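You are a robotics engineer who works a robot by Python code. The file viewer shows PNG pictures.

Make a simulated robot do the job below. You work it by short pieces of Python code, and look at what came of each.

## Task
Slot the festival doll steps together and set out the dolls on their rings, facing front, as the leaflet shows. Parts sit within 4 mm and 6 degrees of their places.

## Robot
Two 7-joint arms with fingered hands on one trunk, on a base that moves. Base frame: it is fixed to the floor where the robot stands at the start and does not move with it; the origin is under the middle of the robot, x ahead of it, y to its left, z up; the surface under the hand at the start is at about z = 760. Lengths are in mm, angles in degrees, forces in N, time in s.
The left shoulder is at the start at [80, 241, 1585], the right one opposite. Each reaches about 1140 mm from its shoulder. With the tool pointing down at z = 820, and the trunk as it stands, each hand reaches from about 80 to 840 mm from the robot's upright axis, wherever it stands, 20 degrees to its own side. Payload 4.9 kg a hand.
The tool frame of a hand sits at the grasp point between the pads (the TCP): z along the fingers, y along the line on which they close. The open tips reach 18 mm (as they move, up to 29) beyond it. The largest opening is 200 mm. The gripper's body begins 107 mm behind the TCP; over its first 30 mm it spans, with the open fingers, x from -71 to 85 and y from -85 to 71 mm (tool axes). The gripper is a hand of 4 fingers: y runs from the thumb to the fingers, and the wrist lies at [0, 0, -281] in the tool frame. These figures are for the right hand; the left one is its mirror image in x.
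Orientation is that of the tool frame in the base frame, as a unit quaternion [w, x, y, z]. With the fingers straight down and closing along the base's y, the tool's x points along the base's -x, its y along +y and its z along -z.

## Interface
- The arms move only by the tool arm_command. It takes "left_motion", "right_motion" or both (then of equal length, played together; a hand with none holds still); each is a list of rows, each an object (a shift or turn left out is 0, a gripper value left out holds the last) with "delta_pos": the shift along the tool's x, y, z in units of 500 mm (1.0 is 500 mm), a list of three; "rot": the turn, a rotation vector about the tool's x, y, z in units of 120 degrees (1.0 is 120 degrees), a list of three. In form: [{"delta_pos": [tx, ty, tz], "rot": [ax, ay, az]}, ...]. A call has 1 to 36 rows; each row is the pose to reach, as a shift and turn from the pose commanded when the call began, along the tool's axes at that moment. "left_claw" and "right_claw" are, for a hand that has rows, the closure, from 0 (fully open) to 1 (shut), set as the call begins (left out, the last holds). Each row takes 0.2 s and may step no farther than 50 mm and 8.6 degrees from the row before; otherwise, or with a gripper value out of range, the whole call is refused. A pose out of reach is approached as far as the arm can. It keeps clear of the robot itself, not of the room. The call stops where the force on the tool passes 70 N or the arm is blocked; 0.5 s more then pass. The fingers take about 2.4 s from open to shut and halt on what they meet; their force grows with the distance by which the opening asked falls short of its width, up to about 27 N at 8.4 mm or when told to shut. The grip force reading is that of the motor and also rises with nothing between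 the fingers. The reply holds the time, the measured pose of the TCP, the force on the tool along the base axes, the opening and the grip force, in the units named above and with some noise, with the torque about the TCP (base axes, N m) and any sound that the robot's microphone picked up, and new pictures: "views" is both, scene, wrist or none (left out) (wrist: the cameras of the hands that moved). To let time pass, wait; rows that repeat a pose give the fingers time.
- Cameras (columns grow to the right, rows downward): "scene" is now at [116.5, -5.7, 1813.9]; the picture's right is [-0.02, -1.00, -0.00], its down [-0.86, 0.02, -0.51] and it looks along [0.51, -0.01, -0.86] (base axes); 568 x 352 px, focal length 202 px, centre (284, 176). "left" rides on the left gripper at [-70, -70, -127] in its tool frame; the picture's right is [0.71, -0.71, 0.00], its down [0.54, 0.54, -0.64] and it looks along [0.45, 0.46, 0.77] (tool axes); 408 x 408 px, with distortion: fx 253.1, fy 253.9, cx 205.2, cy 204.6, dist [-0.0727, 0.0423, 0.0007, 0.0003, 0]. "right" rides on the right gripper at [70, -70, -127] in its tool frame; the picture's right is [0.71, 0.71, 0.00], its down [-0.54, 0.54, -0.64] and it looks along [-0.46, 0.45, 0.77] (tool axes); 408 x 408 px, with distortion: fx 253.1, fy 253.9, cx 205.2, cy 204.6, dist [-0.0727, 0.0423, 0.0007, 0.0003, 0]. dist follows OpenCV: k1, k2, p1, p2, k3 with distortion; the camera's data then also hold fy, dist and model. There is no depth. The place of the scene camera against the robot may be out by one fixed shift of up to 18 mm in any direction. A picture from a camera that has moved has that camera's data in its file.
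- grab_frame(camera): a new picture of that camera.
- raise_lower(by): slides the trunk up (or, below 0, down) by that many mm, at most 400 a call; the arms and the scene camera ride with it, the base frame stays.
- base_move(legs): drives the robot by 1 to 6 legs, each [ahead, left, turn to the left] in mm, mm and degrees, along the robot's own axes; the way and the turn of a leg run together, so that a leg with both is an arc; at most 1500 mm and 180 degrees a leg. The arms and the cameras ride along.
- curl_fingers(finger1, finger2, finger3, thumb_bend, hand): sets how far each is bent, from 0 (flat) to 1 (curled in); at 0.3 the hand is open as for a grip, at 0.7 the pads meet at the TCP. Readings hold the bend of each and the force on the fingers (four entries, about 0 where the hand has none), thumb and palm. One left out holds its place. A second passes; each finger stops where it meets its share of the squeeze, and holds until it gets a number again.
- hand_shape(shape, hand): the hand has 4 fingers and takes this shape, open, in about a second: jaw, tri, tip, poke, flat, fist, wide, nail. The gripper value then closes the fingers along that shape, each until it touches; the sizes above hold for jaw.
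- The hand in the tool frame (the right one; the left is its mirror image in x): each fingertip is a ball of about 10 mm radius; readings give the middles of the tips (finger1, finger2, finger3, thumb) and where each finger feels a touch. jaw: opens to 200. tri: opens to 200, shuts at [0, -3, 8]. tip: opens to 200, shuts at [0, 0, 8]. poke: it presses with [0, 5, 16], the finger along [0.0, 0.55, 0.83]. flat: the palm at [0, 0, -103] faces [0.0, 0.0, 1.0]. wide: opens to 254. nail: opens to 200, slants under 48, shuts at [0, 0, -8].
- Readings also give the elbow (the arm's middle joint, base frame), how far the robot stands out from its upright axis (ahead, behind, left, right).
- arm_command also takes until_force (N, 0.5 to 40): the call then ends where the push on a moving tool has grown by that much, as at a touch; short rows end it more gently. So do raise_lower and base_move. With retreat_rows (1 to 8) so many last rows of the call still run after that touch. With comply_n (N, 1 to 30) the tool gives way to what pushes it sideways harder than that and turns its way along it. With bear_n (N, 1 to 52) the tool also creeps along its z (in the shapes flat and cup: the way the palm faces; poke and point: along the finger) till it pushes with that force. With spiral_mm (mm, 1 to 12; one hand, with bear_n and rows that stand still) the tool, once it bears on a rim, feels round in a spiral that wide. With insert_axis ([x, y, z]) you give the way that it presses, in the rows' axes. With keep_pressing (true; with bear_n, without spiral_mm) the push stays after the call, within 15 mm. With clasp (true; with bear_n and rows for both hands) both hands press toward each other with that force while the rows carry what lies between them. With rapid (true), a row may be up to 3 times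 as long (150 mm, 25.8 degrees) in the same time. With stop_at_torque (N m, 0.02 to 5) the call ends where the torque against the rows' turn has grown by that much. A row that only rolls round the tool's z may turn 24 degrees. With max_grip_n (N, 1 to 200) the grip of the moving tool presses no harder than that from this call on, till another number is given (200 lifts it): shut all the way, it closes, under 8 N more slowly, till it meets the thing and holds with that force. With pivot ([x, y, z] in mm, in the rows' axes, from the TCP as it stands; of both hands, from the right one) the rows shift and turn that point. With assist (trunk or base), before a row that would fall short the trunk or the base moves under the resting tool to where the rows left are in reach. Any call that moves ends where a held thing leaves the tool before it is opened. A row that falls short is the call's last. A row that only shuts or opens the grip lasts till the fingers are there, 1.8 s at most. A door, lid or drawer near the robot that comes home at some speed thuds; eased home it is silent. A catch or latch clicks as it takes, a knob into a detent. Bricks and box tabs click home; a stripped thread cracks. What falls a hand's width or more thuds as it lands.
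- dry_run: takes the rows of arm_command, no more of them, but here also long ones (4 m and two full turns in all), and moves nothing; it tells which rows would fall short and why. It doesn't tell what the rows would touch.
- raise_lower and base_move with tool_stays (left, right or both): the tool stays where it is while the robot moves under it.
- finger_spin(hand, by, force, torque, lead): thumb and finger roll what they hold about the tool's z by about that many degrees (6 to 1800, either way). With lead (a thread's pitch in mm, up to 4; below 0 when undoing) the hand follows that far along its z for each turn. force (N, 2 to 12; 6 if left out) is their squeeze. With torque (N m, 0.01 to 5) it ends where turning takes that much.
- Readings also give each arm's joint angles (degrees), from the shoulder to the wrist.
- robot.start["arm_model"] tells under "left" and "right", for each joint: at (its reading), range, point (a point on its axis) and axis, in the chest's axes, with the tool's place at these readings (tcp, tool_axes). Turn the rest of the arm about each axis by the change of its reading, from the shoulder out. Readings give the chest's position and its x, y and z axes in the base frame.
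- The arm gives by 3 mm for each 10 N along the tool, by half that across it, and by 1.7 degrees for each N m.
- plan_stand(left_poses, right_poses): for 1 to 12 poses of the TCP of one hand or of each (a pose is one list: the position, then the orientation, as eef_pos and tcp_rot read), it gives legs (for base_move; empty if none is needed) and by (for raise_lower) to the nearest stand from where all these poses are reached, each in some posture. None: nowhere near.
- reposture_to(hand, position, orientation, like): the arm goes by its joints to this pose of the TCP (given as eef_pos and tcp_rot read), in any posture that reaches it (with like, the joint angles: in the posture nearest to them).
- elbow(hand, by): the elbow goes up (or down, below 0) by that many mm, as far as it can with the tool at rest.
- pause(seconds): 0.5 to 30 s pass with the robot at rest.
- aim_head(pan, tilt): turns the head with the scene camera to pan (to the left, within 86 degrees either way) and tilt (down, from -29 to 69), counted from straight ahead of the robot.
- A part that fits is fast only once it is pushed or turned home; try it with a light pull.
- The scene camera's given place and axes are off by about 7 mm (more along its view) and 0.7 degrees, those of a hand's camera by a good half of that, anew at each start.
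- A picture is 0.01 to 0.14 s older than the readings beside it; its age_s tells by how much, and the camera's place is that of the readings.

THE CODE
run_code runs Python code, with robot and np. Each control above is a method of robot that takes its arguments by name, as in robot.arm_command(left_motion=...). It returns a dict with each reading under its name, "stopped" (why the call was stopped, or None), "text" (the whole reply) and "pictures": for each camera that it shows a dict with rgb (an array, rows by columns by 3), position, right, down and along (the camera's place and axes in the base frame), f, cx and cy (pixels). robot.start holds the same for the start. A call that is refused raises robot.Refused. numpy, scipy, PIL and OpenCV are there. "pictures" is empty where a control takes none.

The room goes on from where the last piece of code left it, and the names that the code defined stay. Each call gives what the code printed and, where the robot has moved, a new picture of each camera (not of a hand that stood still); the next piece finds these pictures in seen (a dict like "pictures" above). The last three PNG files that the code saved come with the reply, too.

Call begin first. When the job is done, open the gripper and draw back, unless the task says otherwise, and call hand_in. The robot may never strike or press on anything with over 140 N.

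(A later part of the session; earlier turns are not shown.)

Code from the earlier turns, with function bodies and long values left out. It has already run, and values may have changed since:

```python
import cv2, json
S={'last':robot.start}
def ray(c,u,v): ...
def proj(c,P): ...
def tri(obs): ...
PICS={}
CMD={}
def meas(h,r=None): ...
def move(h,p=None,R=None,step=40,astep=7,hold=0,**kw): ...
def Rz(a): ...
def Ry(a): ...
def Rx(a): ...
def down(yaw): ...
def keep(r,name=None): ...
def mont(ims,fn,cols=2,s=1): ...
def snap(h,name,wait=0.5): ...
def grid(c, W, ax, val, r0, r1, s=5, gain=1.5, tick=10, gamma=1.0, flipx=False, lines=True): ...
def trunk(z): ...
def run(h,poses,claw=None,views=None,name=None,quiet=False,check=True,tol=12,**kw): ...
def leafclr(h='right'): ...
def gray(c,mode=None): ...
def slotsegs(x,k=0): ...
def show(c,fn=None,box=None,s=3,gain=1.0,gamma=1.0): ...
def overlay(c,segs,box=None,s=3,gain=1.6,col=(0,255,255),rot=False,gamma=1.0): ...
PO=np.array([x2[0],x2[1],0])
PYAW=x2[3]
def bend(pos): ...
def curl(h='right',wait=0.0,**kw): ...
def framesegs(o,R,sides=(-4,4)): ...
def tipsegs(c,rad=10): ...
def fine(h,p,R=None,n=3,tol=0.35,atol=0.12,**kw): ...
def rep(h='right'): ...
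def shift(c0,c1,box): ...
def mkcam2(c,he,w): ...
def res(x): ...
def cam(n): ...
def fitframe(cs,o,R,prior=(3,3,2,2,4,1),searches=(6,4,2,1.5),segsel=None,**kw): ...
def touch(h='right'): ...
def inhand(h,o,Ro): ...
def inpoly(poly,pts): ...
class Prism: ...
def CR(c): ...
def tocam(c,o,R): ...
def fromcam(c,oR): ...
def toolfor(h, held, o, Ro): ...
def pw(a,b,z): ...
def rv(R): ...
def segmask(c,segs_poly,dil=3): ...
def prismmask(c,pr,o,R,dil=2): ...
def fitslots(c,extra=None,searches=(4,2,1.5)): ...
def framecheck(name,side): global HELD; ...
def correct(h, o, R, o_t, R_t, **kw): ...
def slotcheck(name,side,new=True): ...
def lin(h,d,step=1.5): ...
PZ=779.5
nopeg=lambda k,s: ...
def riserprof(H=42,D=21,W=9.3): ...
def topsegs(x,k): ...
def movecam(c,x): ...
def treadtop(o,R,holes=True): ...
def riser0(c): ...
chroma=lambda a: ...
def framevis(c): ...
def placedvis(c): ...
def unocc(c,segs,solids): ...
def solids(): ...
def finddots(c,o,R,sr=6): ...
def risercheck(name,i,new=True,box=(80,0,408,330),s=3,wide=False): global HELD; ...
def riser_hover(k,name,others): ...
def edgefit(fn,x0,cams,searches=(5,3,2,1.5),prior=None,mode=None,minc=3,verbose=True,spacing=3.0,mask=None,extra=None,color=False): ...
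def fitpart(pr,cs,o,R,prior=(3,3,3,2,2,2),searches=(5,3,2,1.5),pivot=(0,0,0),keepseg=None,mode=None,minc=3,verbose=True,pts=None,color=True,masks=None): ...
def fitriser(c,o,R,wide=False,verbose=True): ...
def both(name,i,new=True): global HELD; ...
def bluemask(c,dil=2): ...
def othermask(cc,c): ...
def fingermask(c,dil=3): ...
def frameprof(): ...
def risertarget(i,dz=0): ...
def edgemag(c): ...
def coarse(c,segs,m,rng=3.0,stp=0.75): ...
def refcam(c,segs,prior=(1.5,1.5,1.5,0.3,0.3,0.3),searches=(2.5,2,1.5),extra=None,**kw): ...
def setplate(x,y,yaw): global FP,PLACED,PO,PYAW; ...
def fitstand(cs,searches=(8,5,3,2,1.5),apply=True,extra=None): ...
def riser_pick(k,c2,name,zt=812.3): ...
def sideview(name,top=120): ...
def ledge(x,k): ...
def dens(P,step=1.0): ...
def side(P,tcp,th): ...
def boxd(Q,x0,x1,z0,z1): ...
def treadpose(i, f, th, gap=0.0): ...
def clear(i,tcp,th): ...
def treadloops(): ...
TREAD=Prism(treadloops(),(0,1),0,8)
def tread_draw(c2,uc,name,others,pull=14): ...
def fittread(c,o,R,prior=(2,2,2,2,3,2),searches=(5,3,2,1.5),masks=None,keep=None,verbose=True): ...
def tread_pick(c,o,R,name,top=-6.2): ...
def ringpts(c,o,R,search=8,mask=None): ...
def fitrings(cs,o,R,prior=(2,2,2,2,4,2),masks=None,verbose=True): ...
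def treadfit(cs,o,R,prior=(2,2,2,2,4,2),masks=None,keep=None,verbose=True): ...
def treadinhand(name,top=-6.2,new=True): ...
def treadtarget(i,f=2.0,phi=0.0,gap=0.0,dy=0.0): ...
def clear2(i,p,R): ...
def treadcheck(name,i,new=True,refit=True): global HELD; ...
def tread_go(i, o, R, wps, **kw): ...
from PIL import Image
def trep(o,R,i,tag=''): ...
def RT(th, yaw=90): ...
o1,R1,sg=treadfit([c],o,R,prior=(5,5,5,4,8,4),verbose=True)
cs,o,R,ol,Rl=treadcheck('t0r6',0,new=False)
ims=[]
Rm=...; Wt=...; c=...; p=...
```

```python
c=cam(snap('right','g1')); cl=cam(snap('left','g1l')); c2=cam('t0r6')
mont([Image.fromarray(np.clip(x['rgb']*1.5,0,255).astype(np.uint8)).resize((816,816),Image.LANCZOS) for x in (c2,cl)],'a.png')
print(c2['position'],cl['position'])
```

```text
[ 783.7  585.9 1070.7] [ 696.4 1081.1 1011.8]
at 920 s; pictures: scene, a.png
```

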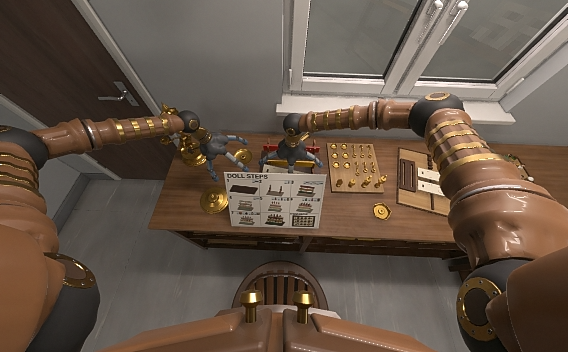

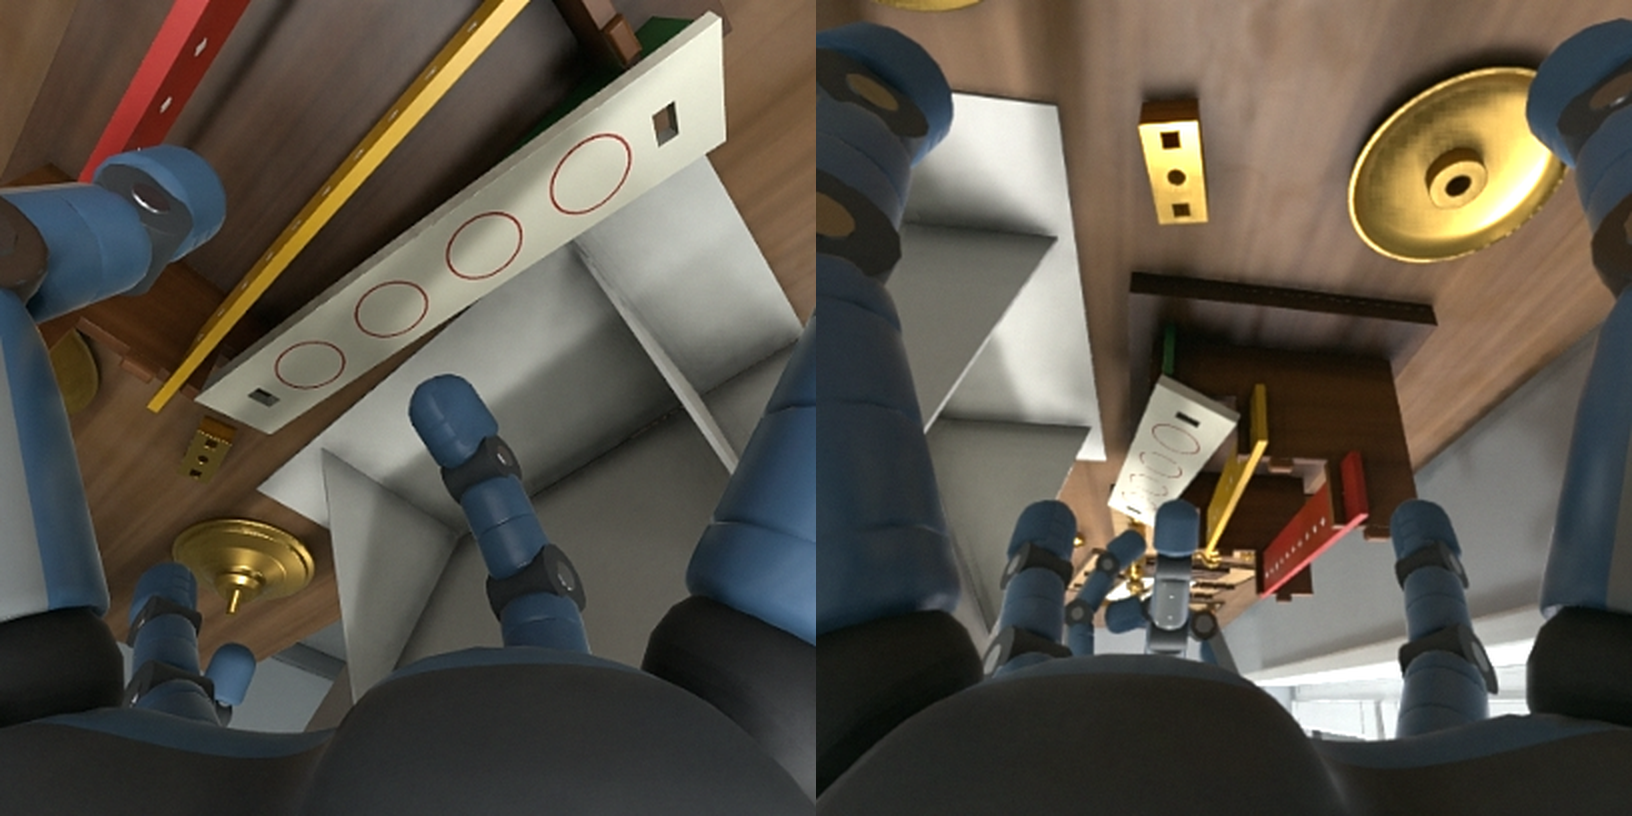

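```python
P1,e=tri([(c2,323/2,449/2),(cl,(1056-816)/2,237/2)]); print('left gusset foot',P1,e)
P2,e=tri([(c2,570/2,243/2),(cl,(1089-816)/2,428/2)]); print('right gusset foot',P2,e)
def ony(c,u,v,y):
    o_,d=ray(c,u,v); return o_+d*(y-o_[1])/d[1]
print(ony(cl,(925-816)/2,428/2,P1[1]),ony(c2,352/2,695/2,P1[1]),ony(cl,(990-816)/2,635/2,P2[1]),ony(cl,(1060-816)/2,495/2,P2[1]))
```

```text
left gusset foot [621.5 851.4 762.9] [1.0, 1.0]
right gusset foot [621.6 600.1 765.5] [1.0, 1.0]
[582.6 851.4 899.8] [571.3 851.4 947.6] [562.4 600.1 967.3] [602.2 600.1 840.5]
at 920 s; pictures: none, as the robot has not moved
```

```python
Q=np.array([670,410,785.]); L=[]
for k in PICS:
    try: c_=cam(k)
    except Exception as e: continue
    z=(Q-c_['position'])@c_['along']
    if z<50: continue
    u,v=proj(c_,Q)[0]; H,W_=c_['rgb'].shape[:2]
    if 30<u<W_-30 and 30<v<H-90: L.append((round(float(np.linalg.norm(Q-c_['position']))),k,c_['position'].round().tolist()))
L.sort(); print(L[:12])
ims=[grid(cam(k),lambda a,b,z:np.array([a,b,z]),'z',772,(280,520),(560,860),s=2.2,gain=1.5,tick=40) for _,k,_ in L[:6]]
mont(ims,'a.png',cols=3)
```

```text
[(386, 't4', [816.0, 466.0, 1138.0]), (436, 'pl3', [792.0, 697.0, 1090.0]), (465, 'k5', [791.0, 719.0, 1110.0]), (467, 'k2', [790.0, 720.0, 1112.0]), (668, 'h1r', [586.0, -9.0, 1298.0]), (687, 'th0', [747.0, 1019.0, 1093.0]), (687, 'th1', [747.0, 1019.0, 1093.0]), (692, 't3', [812.0, -168.0, 1138.0]), (694, 's1', [769.0, -173.0, 1148.0]), (694, 'th2', [746.0, 1016.0, 1114.0]), (694, 'th3', [746.0, 1016.0, 1114.0]), (707, 'u1', [829.0, -171.0, 1155.0])]
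at 920 s; pictures: a.png
```

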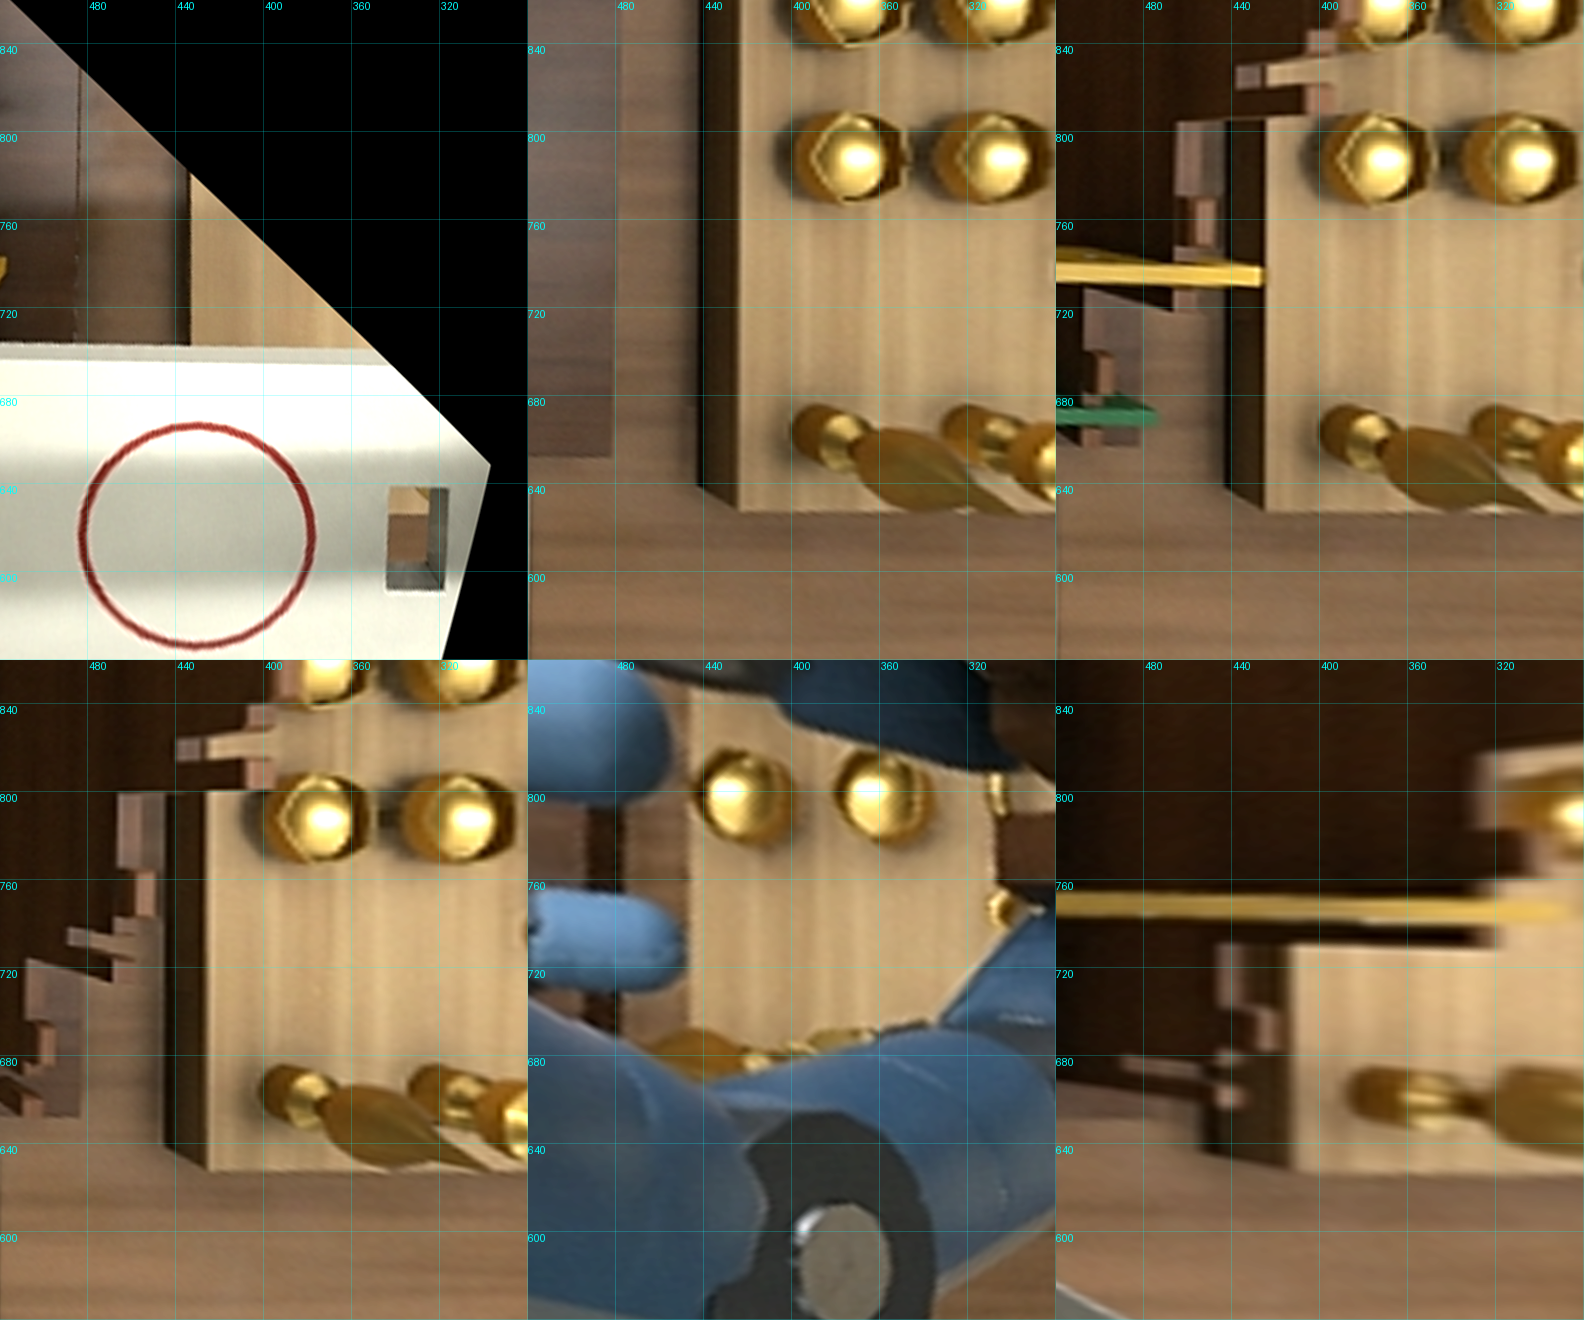

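```python
def padpose(i,a,b,z,Rh,pad=(0,18,9)): return pw(-93+62*i+a,b,PZ+45*(i+1)+z)-Rh@np.array(pad,float),Rh
curl(finger1=0.36,finger2=bend(25),finger3=0,thumb_bend=1.0,wait=0.5)
RH=Rz(PYAW)@Rx(8)@Ry(2)@down(90)
pA,_=padpose(0,-42,-85,72,RH); pB,_=padpose(0,-42,-85,22,RH)
move('right',pA,RH,step=8,until_force=3); print(leafclr())
move('right',pB,RH,step=5,until_force=2); print(leafclr())
c=cam(snap('right','p1')); cl=cam(snap('left','p1l'))
mont([Image.fromarray(np.clip(c['rgb']*1.5,0,255).astype(np.uint8)).resize((816,816),Image.LANCZOS),Image.fromarray(np.clip(cl['rgb'][170:330,100:260]*1.8,0,255).astype(np.uint8)).resize((816,816),Image.LANCZOS).rotate(180)],'a.png')
```

```text
fingers w=103.5 bend=[0.35, 0.64, 0.0, 1.0] tips=[[96.6, -0.8, 8.0], [-0.1, 24.9, 8.4], [-140.1, 0.2, -10.2], [-0.2, 33.4, -49.7]] ff=[0.0, 0.1, 0.0, 0.0, 0.0, 0.0]
right t=926.0 p=[654.6 571.1 903.5] err=[ 0.6  0.1 -1.3] aerr=[-0.1 -0.2  0.2] F=[0.2, 0.3, 0.9] T=[0.01, 0.06, -0.01] w=101.5 ff=0.3 stop=None
[175, 64]
right t=928.6 p=[654.3 571.4 857.3] err=[0.3 0.4 2.5] aerr=[-0.1 -0.   0.4] F=[-0.8, -0.6, -0.2] T=[-0.04, -0.01, 0.01] w=101.5 ff=0.0 stop=None
[132, 66]
at 930 s; pictures: scene, right, a.png
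```

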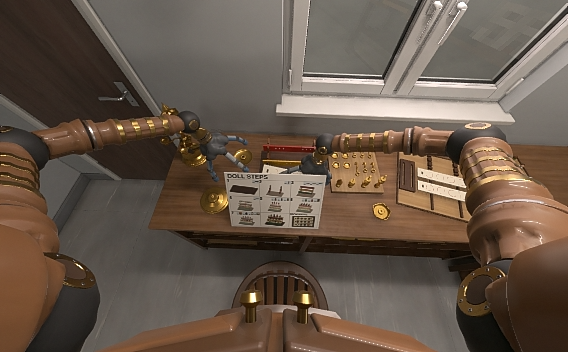

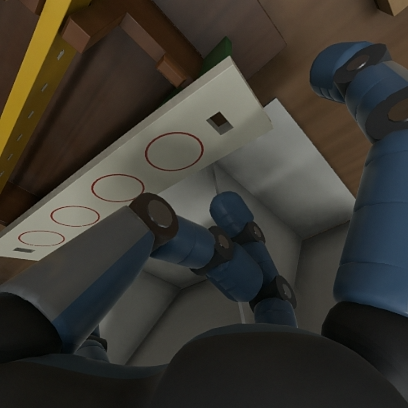

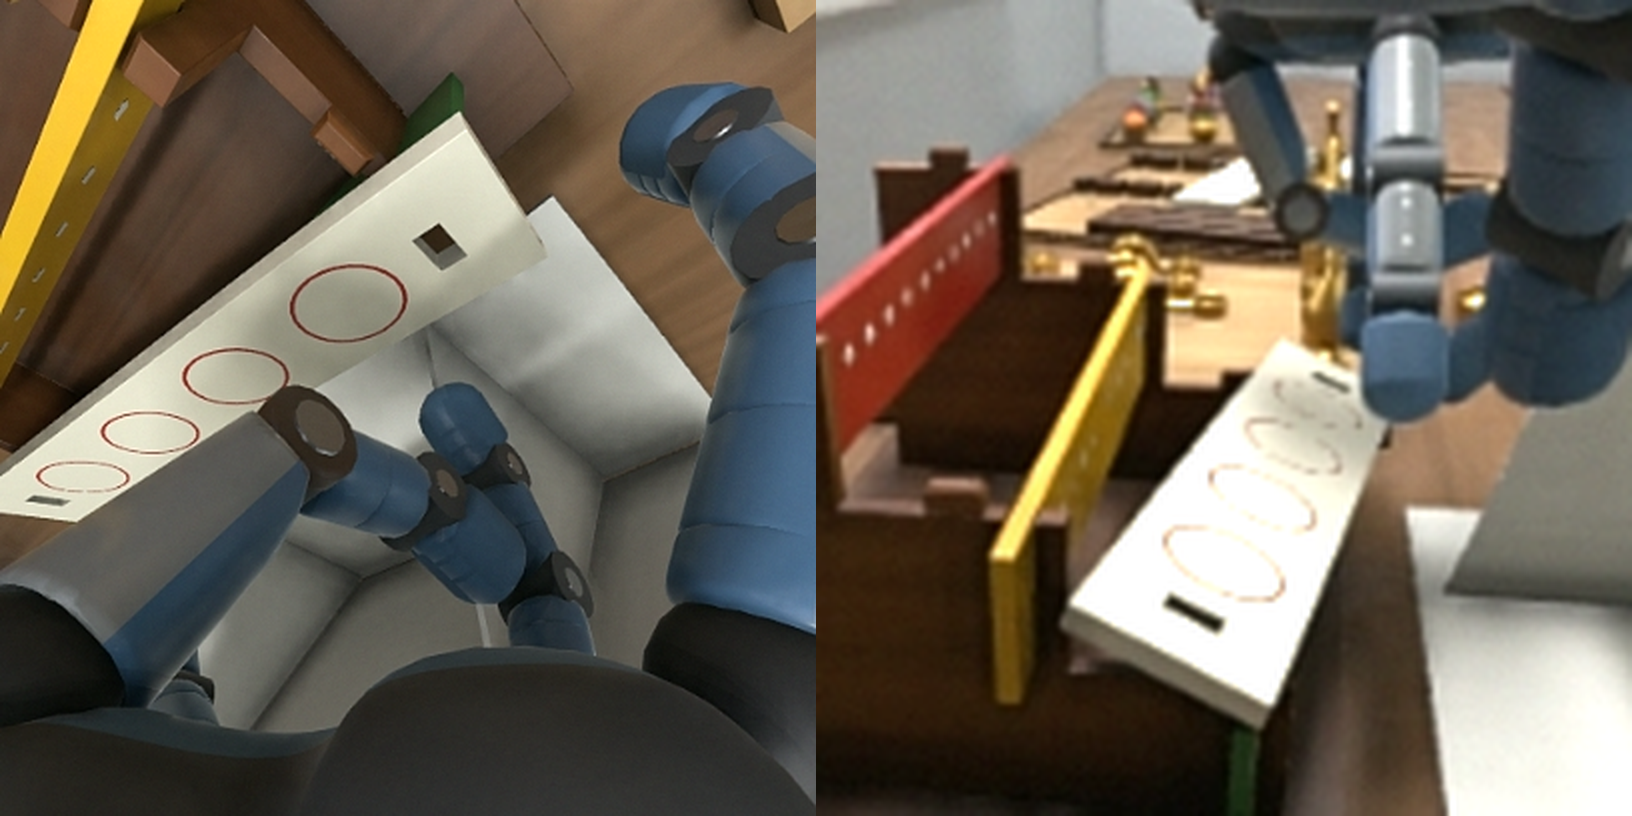

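```python
def tcheck(name,i,o,R,new=True,left=True,pad=(0,18,9),prior=(4,4,4,3,6,3)):
    c=cam(snap('right',name) if new else name)
    o,R,sg=treadfit([c],o,R,prior=prior,verbose=False); H=tocam(c,o,R)
    segs=unocc(c,framevis(c)+placedvis(c),solids()+[(TREAD,o,R)])
    tm=np.zeros((408,408),np.uint8); cv2.fillPoly(tm,[np.array([[0,295],[135,192],[175,200],[178,240],[70,340],[0,340]])],1)
    c2=refcam(c,segs,extra=prismmask(c,TREAD,o,R,dil=2)|(tm>0),minc=2)
    o2,R2=fromcam(c2,H); trep(o2,R2,i,'right:')
    p,Rt=c2['tcp']; print('pad',np.round(Rz(-PYAW)@(p+Rt@np.array(pad,float)-pw(-93+62*i,0,PZ+45*(i+1))),1),'in tread',np.round(R2.T@(p+Rt@np.array(pad,float)-o2),1))
    vs=lambda cc:unocc(cc,framevis(cc)+placedvis(cc),solids()+[(TREAD,o2,R2)])
    ims=[overlay(c2,[(o2+R2@a,o2+R2@b) for a,b in TREAD.visible(R2.T@(c2['position']-o2))]+vs(c2),box=(0,0,330,290),s=2.4,gain=1.7)]
    if left:
        cl=cam(snap('left',name+'l') if new else name+'l'); om=othermask(cl,c)
        cl=refcam(cl,vs(cl),extra=prismmask(cl,TREAD,o2,R2,dil=4)|om,minc=2)
        u,v=proj(cl,o2+R2@[0,120,0])[0]; box=(int(u-45),int(v-35),int(u+45),int(v+75))
        ims.append(overlay(cl,[(o2+R2@a,o2+R2@b) for a,b in TREAD.visible(R2.T@(cl['position']-o2))]+vs(cl),box=box,s=6.3,gain=1.7,rot=True))
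    mont(ims,'a.png'); print(S['last']['right_mean force'],S['last']['right_finger forces'])
    return o2,R2
o,R=tcheck('p1',0,o-[4,0,0],R,new=False)
```

```text
cam right [0.  0.  1.2] [0.98, 1.33, -1.43, 0.07, 0.1, -0.14]
right: front R [-28.0, -112.6, -14.0] L [9.9, 124.0, -0.3] rear R [25.7, -122.3, 5.6] L [63.6, 114.3, 19.3] turn [1.65, -20.04, -9.58]
pad [-38.9 -83.3  21.1] in tread [-32.2 -90.9  36.8]
cam left [-3.  0.  0.] [-2.8, -0.21, -0.84, -0.04, -0.05, -0.12]
[-0.13, -0.06, -0.07] [0.0, 0.1, 0.0, 0.0, 0.1, 0.1]
at 930 s; pictures: a.png
```

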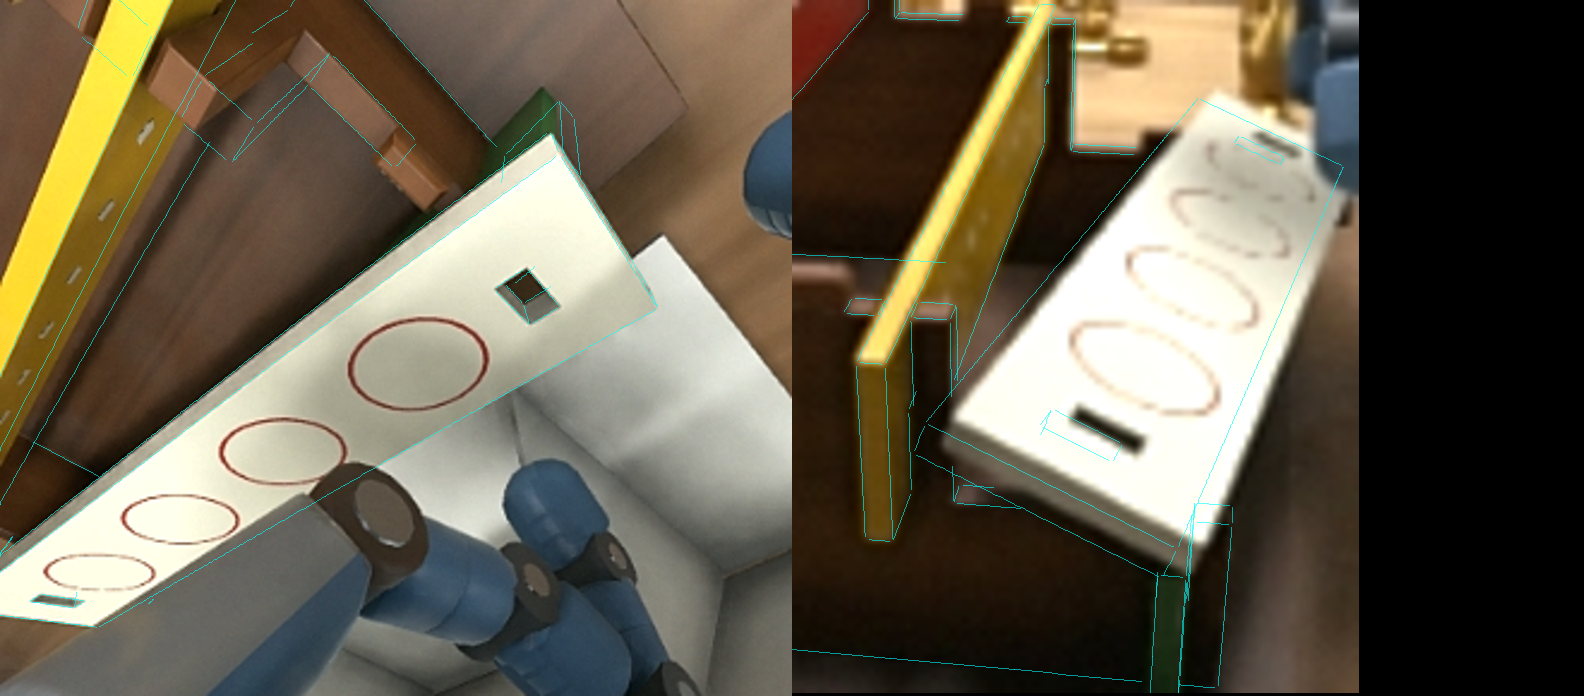

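```python
def tucked(c):
    tm=np.zeros((408,408),np.uint8); cv2.fillPoly(tm,[np.array([[0,295],[135,192],[175,200],[178,240],[70,340],[0,340]])],1); return tm>0
cs=[cam('p1'),cam('g1'),cam('t0r6'),cam('p1l')]
old=PO.copy(); oy=PYAW
setplate(PO[0]+6,PO[1],PYAW)
ex=[prismmask(cc,TREAD,o,R,dil=6)|(tucked(cc) if k<2 else False)|(othermask(cc,cs[0]) if k==3 else False) for k,cc in enumerate(cs)]
x=fitstand(cs,searches=(6,4,3,2,1.5),extra=ex)
for cc,e in zip(cs,ex): print(fitstand([cc],searches=(4,3,2,1.5),extra=[e],apply=False).round(2))
o,R=tcheck('p1',0,o,R,new=False)
```

```text
fit [-1.39, -0.64, 0.34] n 1263 med 0.24 per view [259, 397, 348, 259]
plate [776.9 654.3   0. ] -0.7509047915760176
fit [0.19, 0.08, -0.06] n 260 med 0.37 per view [260]
[ 0.2  0.1 -0.1]
fit [-0.05, -0.43, -0.1] n 399 med 0.17 per view [399]
[-0.1 -0.4 -0.1]
fit [-0.03, 0.3, -0.1] n 349 med 0.13 per view [349]
[-0.   0.3 -0.1]
fit [-0.89, -0.23, -0.27] n 257 med 0.19 per view [257]
[-0.9 -0.2 -0.3]
cam right [0. 0. 0.] [-0.45, -1.01, 0.46, 0.34, -0.48, 0.21]
right: front R [-34.1, -113.5, -12.3] L [3.7, 123.1, 2.9] rear R [19.4, -123.3, 7.8] L [57.2, 113.2, 23.0] turn [1.99, -20.58, -9.62]
pad [-45.4 -84.4  22.8] in tread [-32.1 -90.9  36.8]
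cam left [0.8 0.  0. ] [-0.22, -0.67, -0.75, -0.04, -0.14, 0.22]
[-0.13, -0.06, -0.07] [0.0, 0.1, 0.0, 0.0, 0.1, 0.1]
at 930 s; pictures: a.png
```

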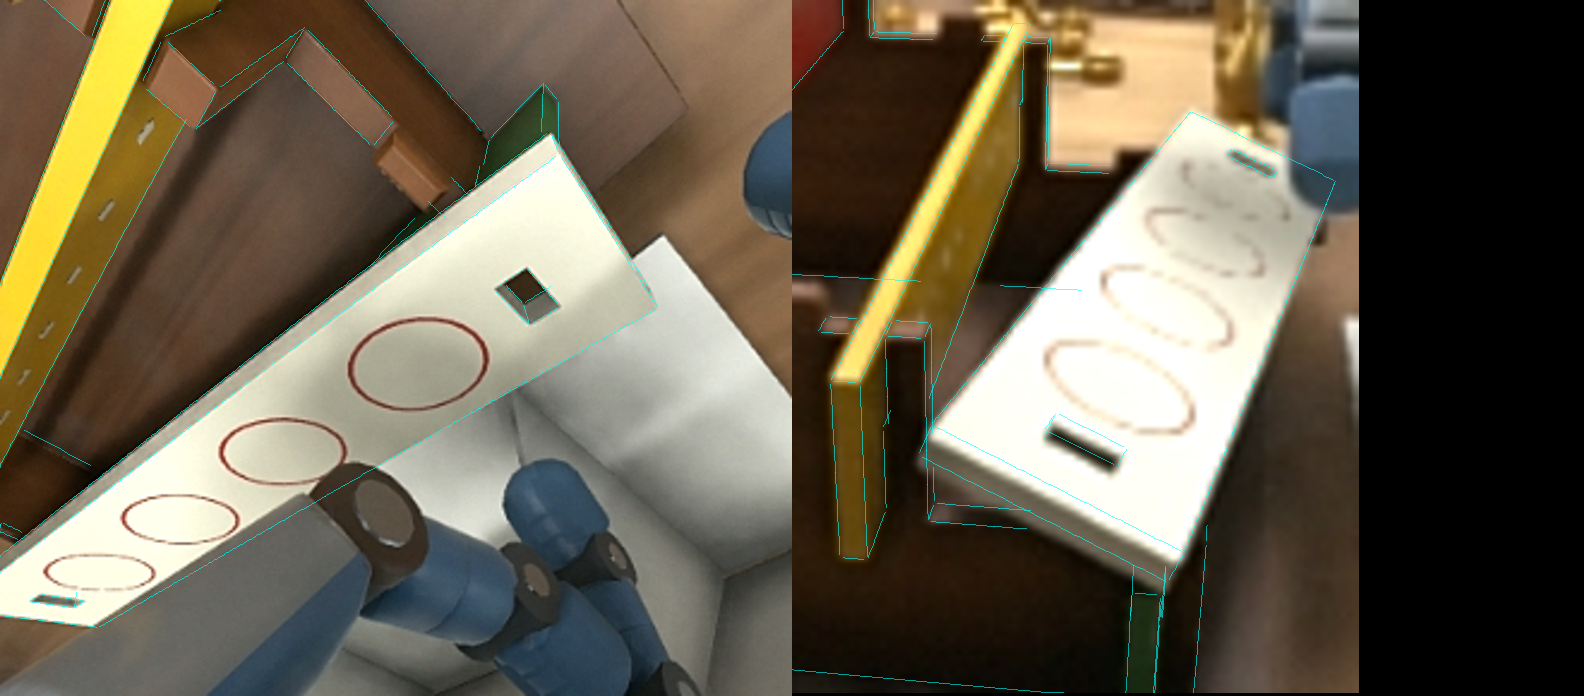

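```python
def sl(d): return Rz(PYAW)@np.array(d,float)
run('right',lin('right',sl((5,0,-28.3)),4),until_force=2)
o,R=tcheck('p2',0,o,R,left=False)
run('right',lin('right',sl((14,0,0.5)),2),until_force=2.5)
o,R=tcheck('p3',0,o+sl((3,0,0)),Rz(1.3)@R)
```

```text
right t=931.7 p=[660.4 571.3 825.8] err=[ 1.4  0.4 -0.7] aerr=[0.1 0.  0.1] F=[0.1, -0.3, -0.2] T=[-0.02, 0.02, 0.0] w=101.5 ff=0.1 stop=None
cam right [ 0.8  0.8 -1.2] [0.17, -0.25, 0.37, 0.41, -0.52, 0.22]
right: front R [-34.0, -113.4, -12.8] L [4.0, 123.1, 2.7] rear R [19.3, -123.3, 7.7] L [57.3, 113.2, 23.2] turn [2.02, -21.02, -9.7]
pad [-40.3 -84.   -6.7] in tread [-37.6 -91.7   7.9]
[0.12, 0.03, 0.21] [0.1, 0.0, 0.0, 0.0, 0.0, 0.0]
right t=934.3 p=[673.  570.8 826.9] err=[ 0.   0.  -0.1] aerr=[0.1 0.  0.1] F=[0.2, 0.0, 0.1] T=[0.0, -0.01, 0.0] w=101.5 ff=0.2 stop=None
cam right [0.8 0.  0. ] [0.82, -0.48, 1.08, 0.6, -0.56, 0.17]
right: front R [-22.7, -116.6, -9.4] L [3.6, 121.6, 4.3] rear R [31.0, -123.7, 11.2] L [57.4, 114.4, 24.9] turn [2.1, -21.01, -6.84]
pad [-27.  -84.5  -4.7] in tread [-35.2 -88.4   5.5]
cam left [0.8 0.  0. ] [-0.31, -0.59, -0.67, -0.04, -0.14, 0.22]
[-0.11, 0.07, -0.28] [0.1, 0.0, 0.0, 0.1, 0.1, 0.0]
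at 935 s; pictures: scene, right, a.png
```

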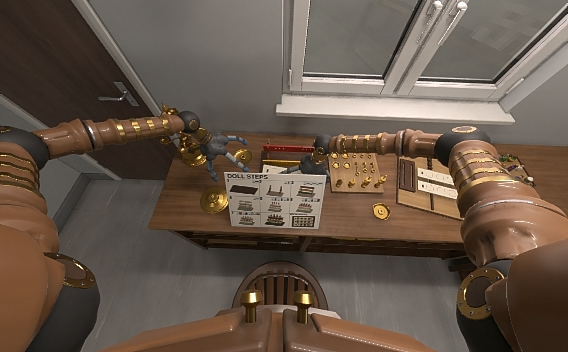

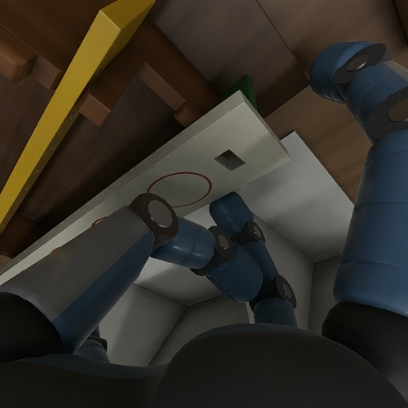

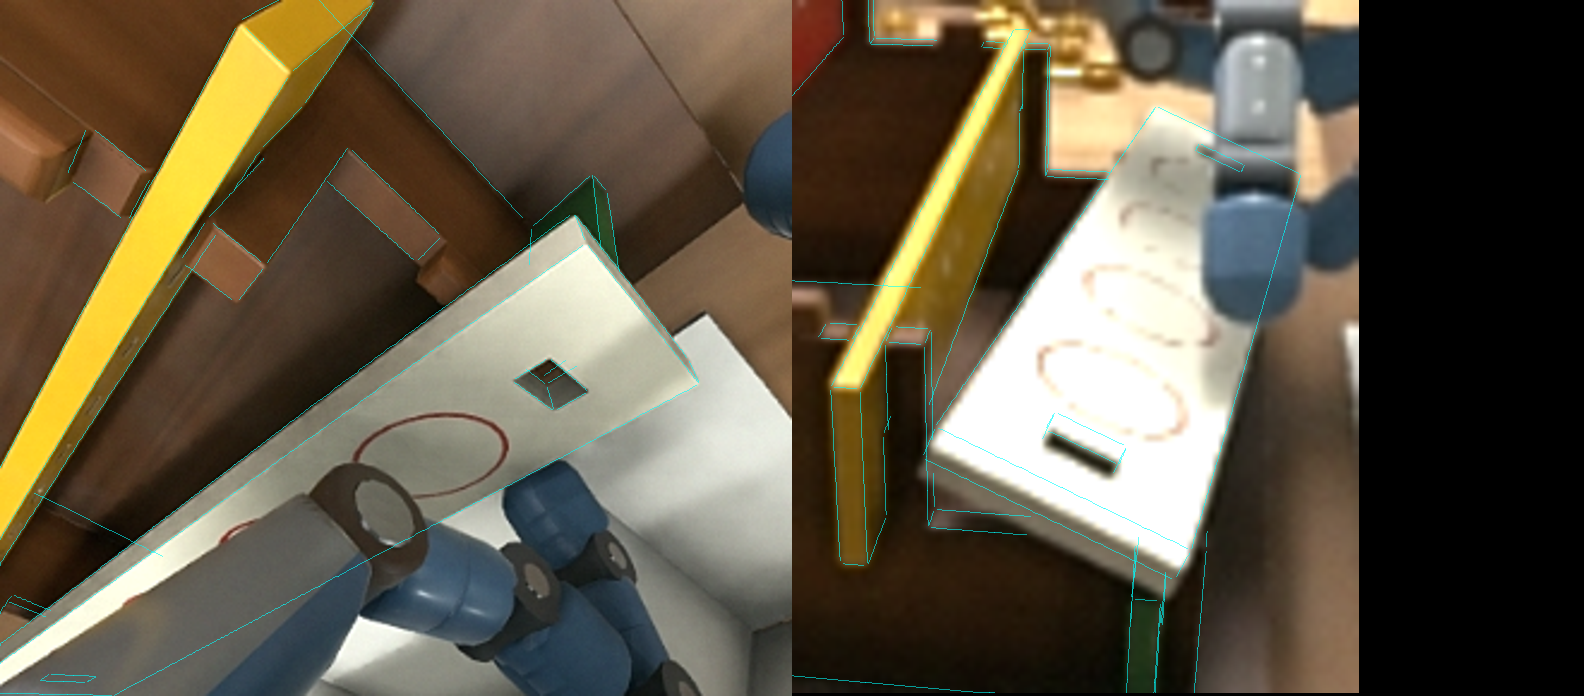

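```python
run('right',lin('right',sl((13,0,4.5)),2),until_force=2.5)
o,R=tcheck('p4',0,o+sl((7.5,0,2)),Rz(3.5)@R)
```

```text
right t=937.4 p=[681.5 570.3 831. ] err=[-4.5 -0.3 -0.5] aerr=[-0.1  0.   0.3] F=[-5.1, 0.1, -1.1] T=[0.01, 0.03, 0.02] w=101.5 ff=2.0 stop=stopped in row 7 (right hand): the force on the tool changed by as much as was asked; the commanded pose now lies on the row's line, as far along as the tool got
cam right [-1.5  0.8  0. ] [-1.0, 0.33, 0.27, 0.03, -0.38, -0.13]
right: front R [-18.9, -117.0, -7.2] L [7.1, 121.4, 2.8] rear R [35.1, -123.7, 12.8] L [61.2, 114.7, 22.8] turn [1.28, -20.27, -6.59]
pad [-19.8 -84.   -3.1] in tread [-32.3 -87.2   4.1]
cam left [0. 0. 0.] [-0.15, -0.52, -0.44, -0.03, -0.18, 0.02]
[-1.74, -0.27, -0.85] [0.1, 2.5, 0.1, 0.0, 0.1, 0.1]
at 939 s; pictures: scene, right, a.png
```

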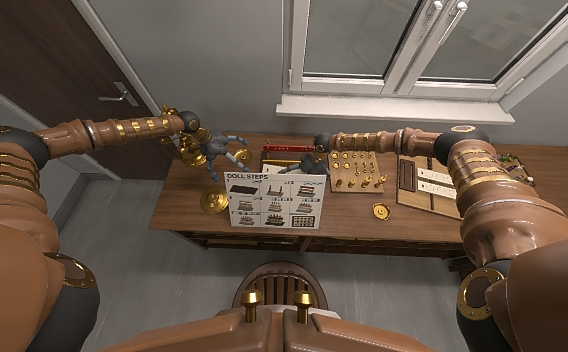

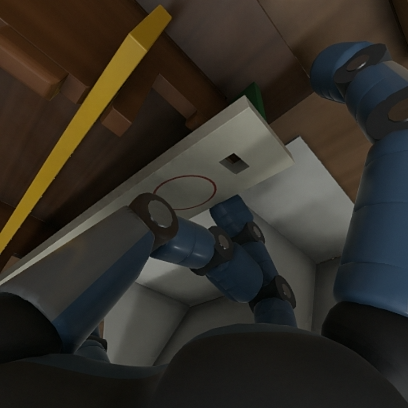

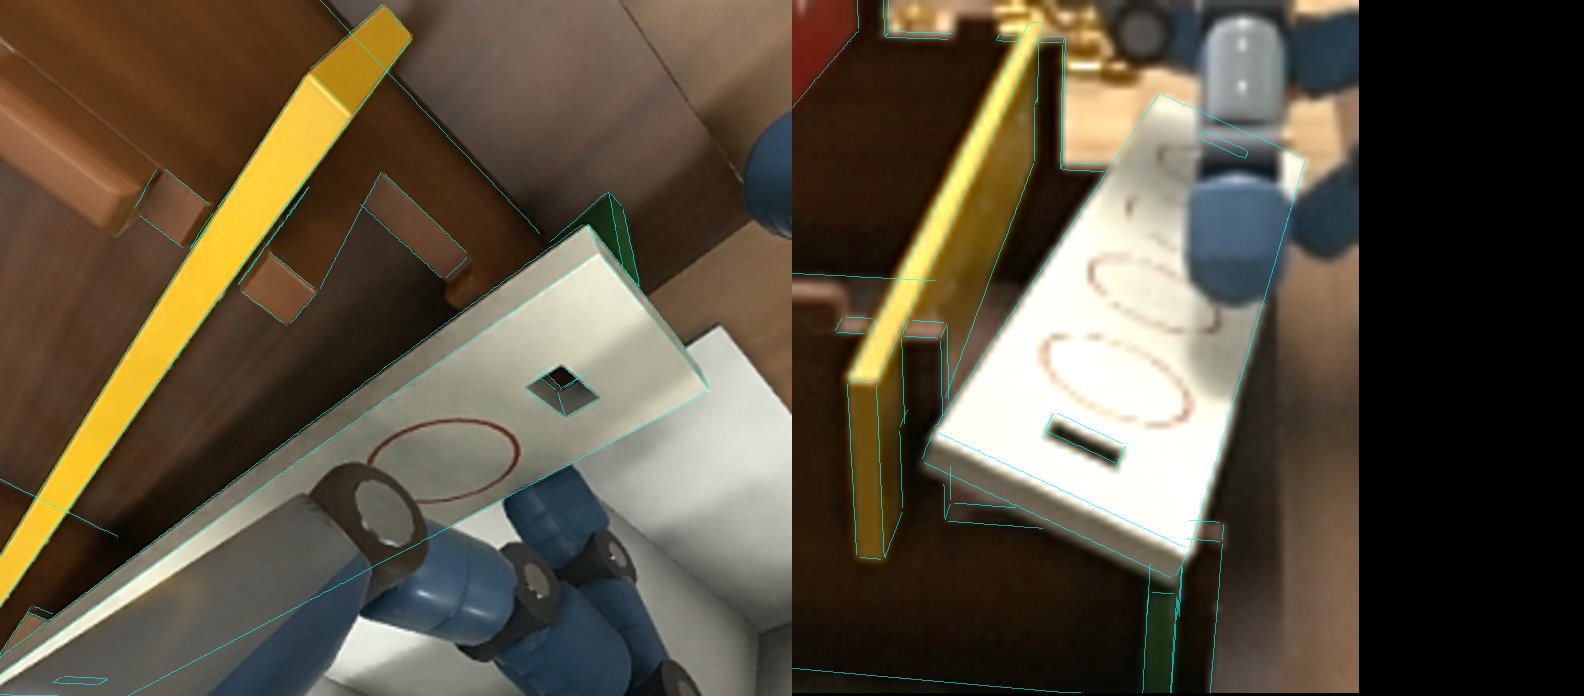

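```python
print(CMD['right'][0],meas('right')[0])
run('right',lin('right',sl((0,0,4.5)),1.5),until_force=3)
r=keep(robot.pause(seconds=0.5)); print(r['right_mean force'],r['right_finger forces'])
o,R=tcheck('p5',0,o+sl((1,0,1)),R)
```

```text
[681.5 570.3 831. ] [683.6 569.5 829.8]
right t=939.7 p=[682.5 570.3 835.3] err=[ 1.   0.  -0.2] aerr=[-0.   0.  -0.1] F=[-0.3, -0.8, 0.2] T=[0.0, 0.03, 0.0] w=101.5 ff=0.2 stop=None
[0.02, 0.06, -0.19] [0.1, 0.0, 0.0, 0.0, 0.1, 0.0]
cam right [ 0.  -0.8  0. ] [0.36, -0.45, -0.12, 0.11, -0.04, 0.05]
right: front R [-13.1, -117.8, -3.5] L [6.0, 121.3, 4.0] rear R [41.9, -122.8, 14.3] L [61.0, 116.4, 21.8] turn [1.07, -17.9, -4.8]
pad [-18.5 -84.5   2.2] in tread [-35.3 -87.1   6.9]
cam left [0. 0. 0.] [-0.22, -0.54, -0.52, -0.06, -0.14, 0.07]
[0.23, 0.19, 0.46] [0.1, 0.0, 0.0, 0.1, 0.0, 0.1]
at 941 s; pictures: scene, right, a.png
```

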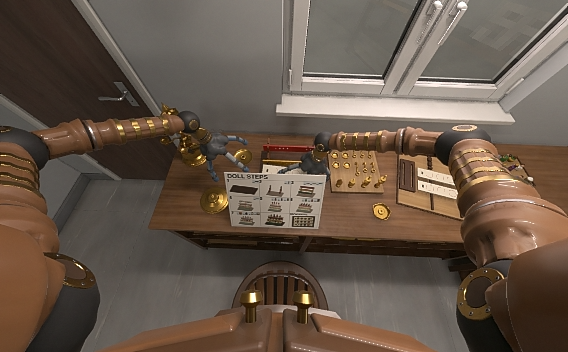

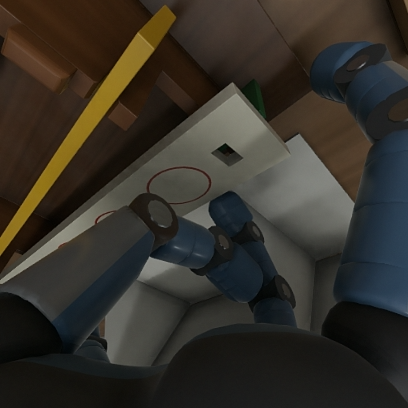

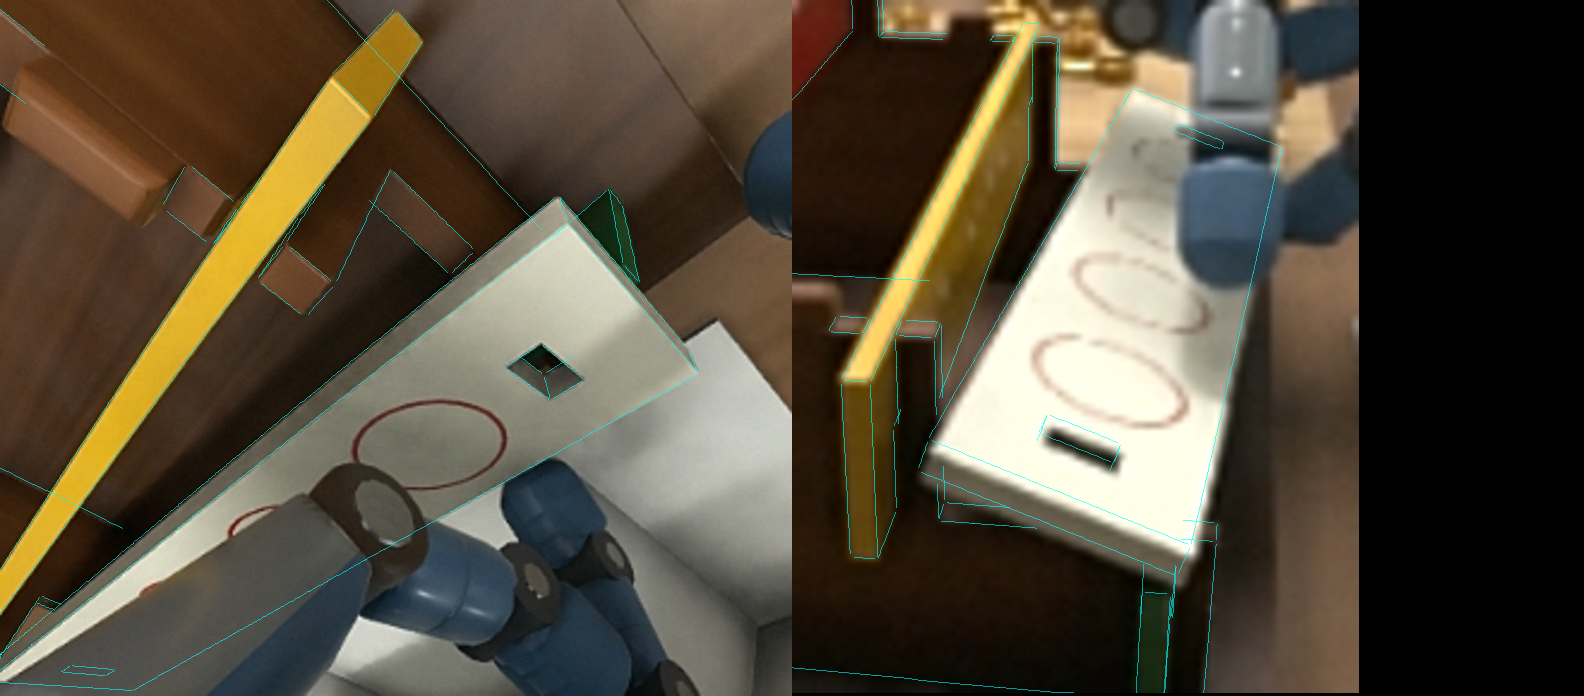

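```python
run('right',lin('right',sl((9,0,2)),1.5),until_force=2)
o,R=tcheck('p6',0,o+sl((5,0,1)),Rz(2.3)@R)
```

```text
right t=943.0 p=[692.9 570.2 836.3] err=[ 2.4  0.  -1.2] aerr=[-0.   0.  -0.1] F=[0.1, -0.6, 0.6] T=[0.01, 0.02, 0.03] w=101.5 ff=0.0 stop=None
cam right [-0.8  0.   0. ] [-0.44, -0.55, 1.47, 0.23, -0.11, 0.04]
right: front R [-4.9, -119.4, 0.6] L [5.2, 120.3, 7.0] rear R [51.6, -122.1, 13.7] L [61.6, 117.6, 20.1] turn [1.26, -13.09, -2.56]
pad [ -8.6 -84.6   5. ] in tread [-33.2 -85.4   4.5]
cam left [0. 0. 0.] [-0.25, -0.58, -0.52, -0.06, -0.13, 0.06]
[0.44, -0.04, -0.07] [0.0, 0.2, 0.1, 0.0, 0.0, 0.1]
at 944 s; pictures: scene, right, a.png
```

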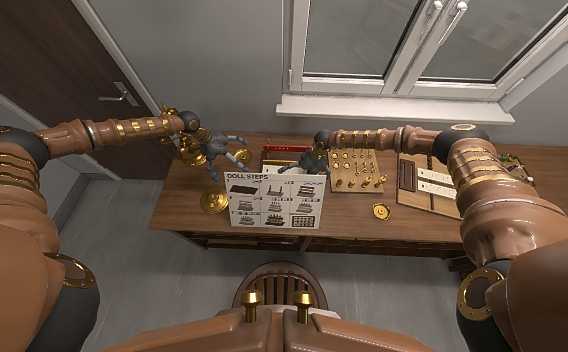

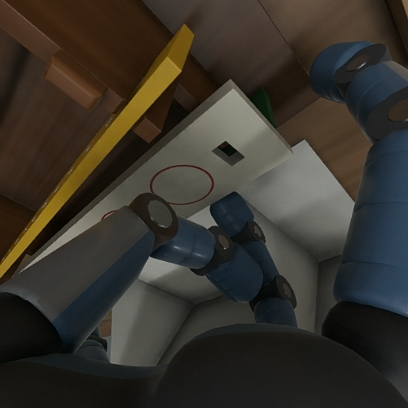

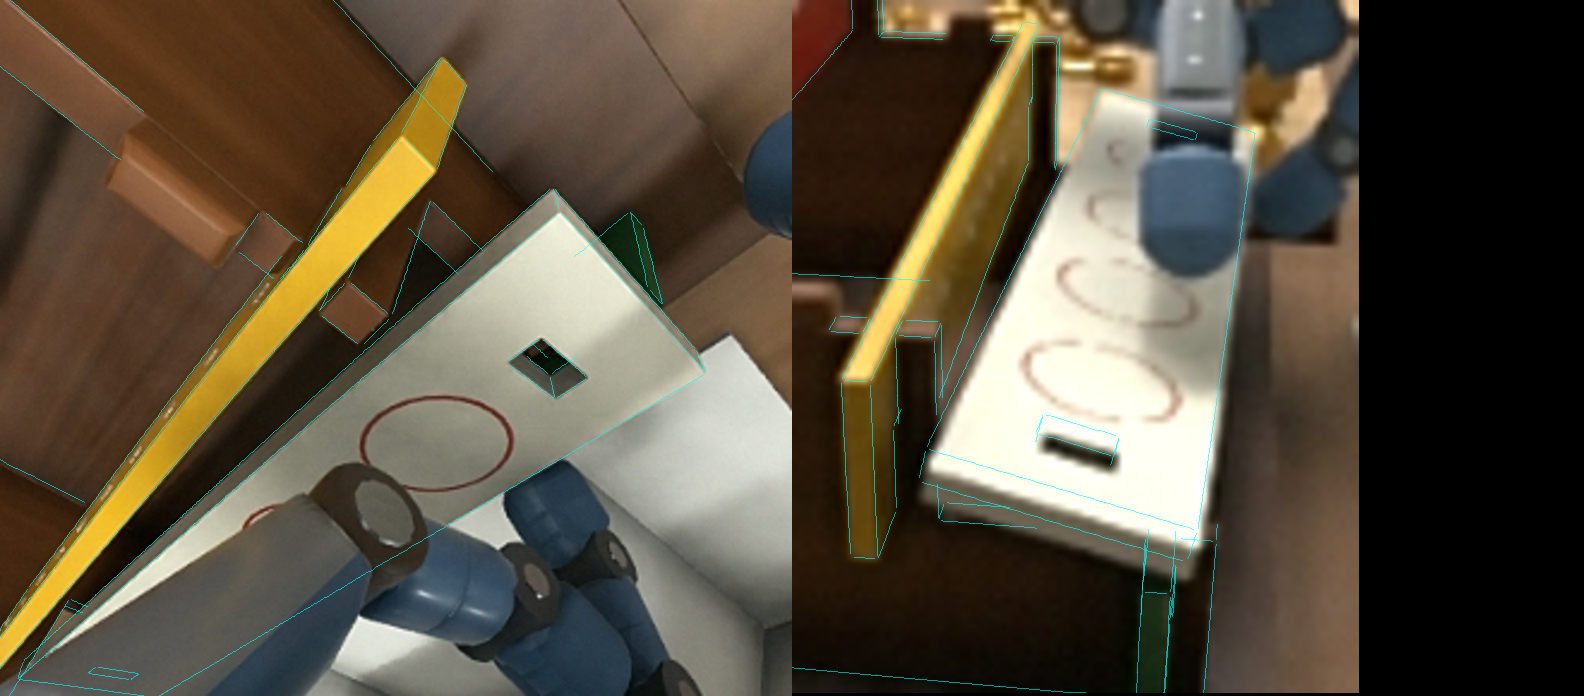

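```python
run('right',lin('right',sl((6,0,0)),1.0),until_force=1.5)
keep(robot.pause(seconds=0.5))
o,R=tcheck('p7',0,o+sl((3.5,0,-3)),Rz(1.7)@R@Ry(6))
```

```text
right t=945.7 p=[697.8 570.7 836.4] err=[ 1.3  0.6 -1.1] aerr=[-0.   0.  -0.1] F=[-0.2, -1.0, 0.3] T=[0.0, -0.03, -0.03] w=101.5 ff=0.0 stop=None
cam right [ 0.  -0.8  1.2] [-0.09, -1.16, 0.72, -0.09, -0.08, 0.07]
right: front R [2.4, -120.3, 1.2] L [4.1, 119.6, 8.7] rear R [60.4, -120.7, 1.1] L [62.1, 119.2, 8.7] turn [1.79, 0.03, -0.4]
pad [ -3.4 -84.8   4.5] in tread [-35.  -84.5   2.2]
cam left [ 0.  -0.8  0. ] [-0.33, -0.52, -0.51, -0.06, -0.14, 0.07]
[-0.27, 0.29, 0.15] [0.0, 0.0, 0.1, 0.0, 0.0, 0.0]
at 947 s; pictures: scene, right, a.png
```

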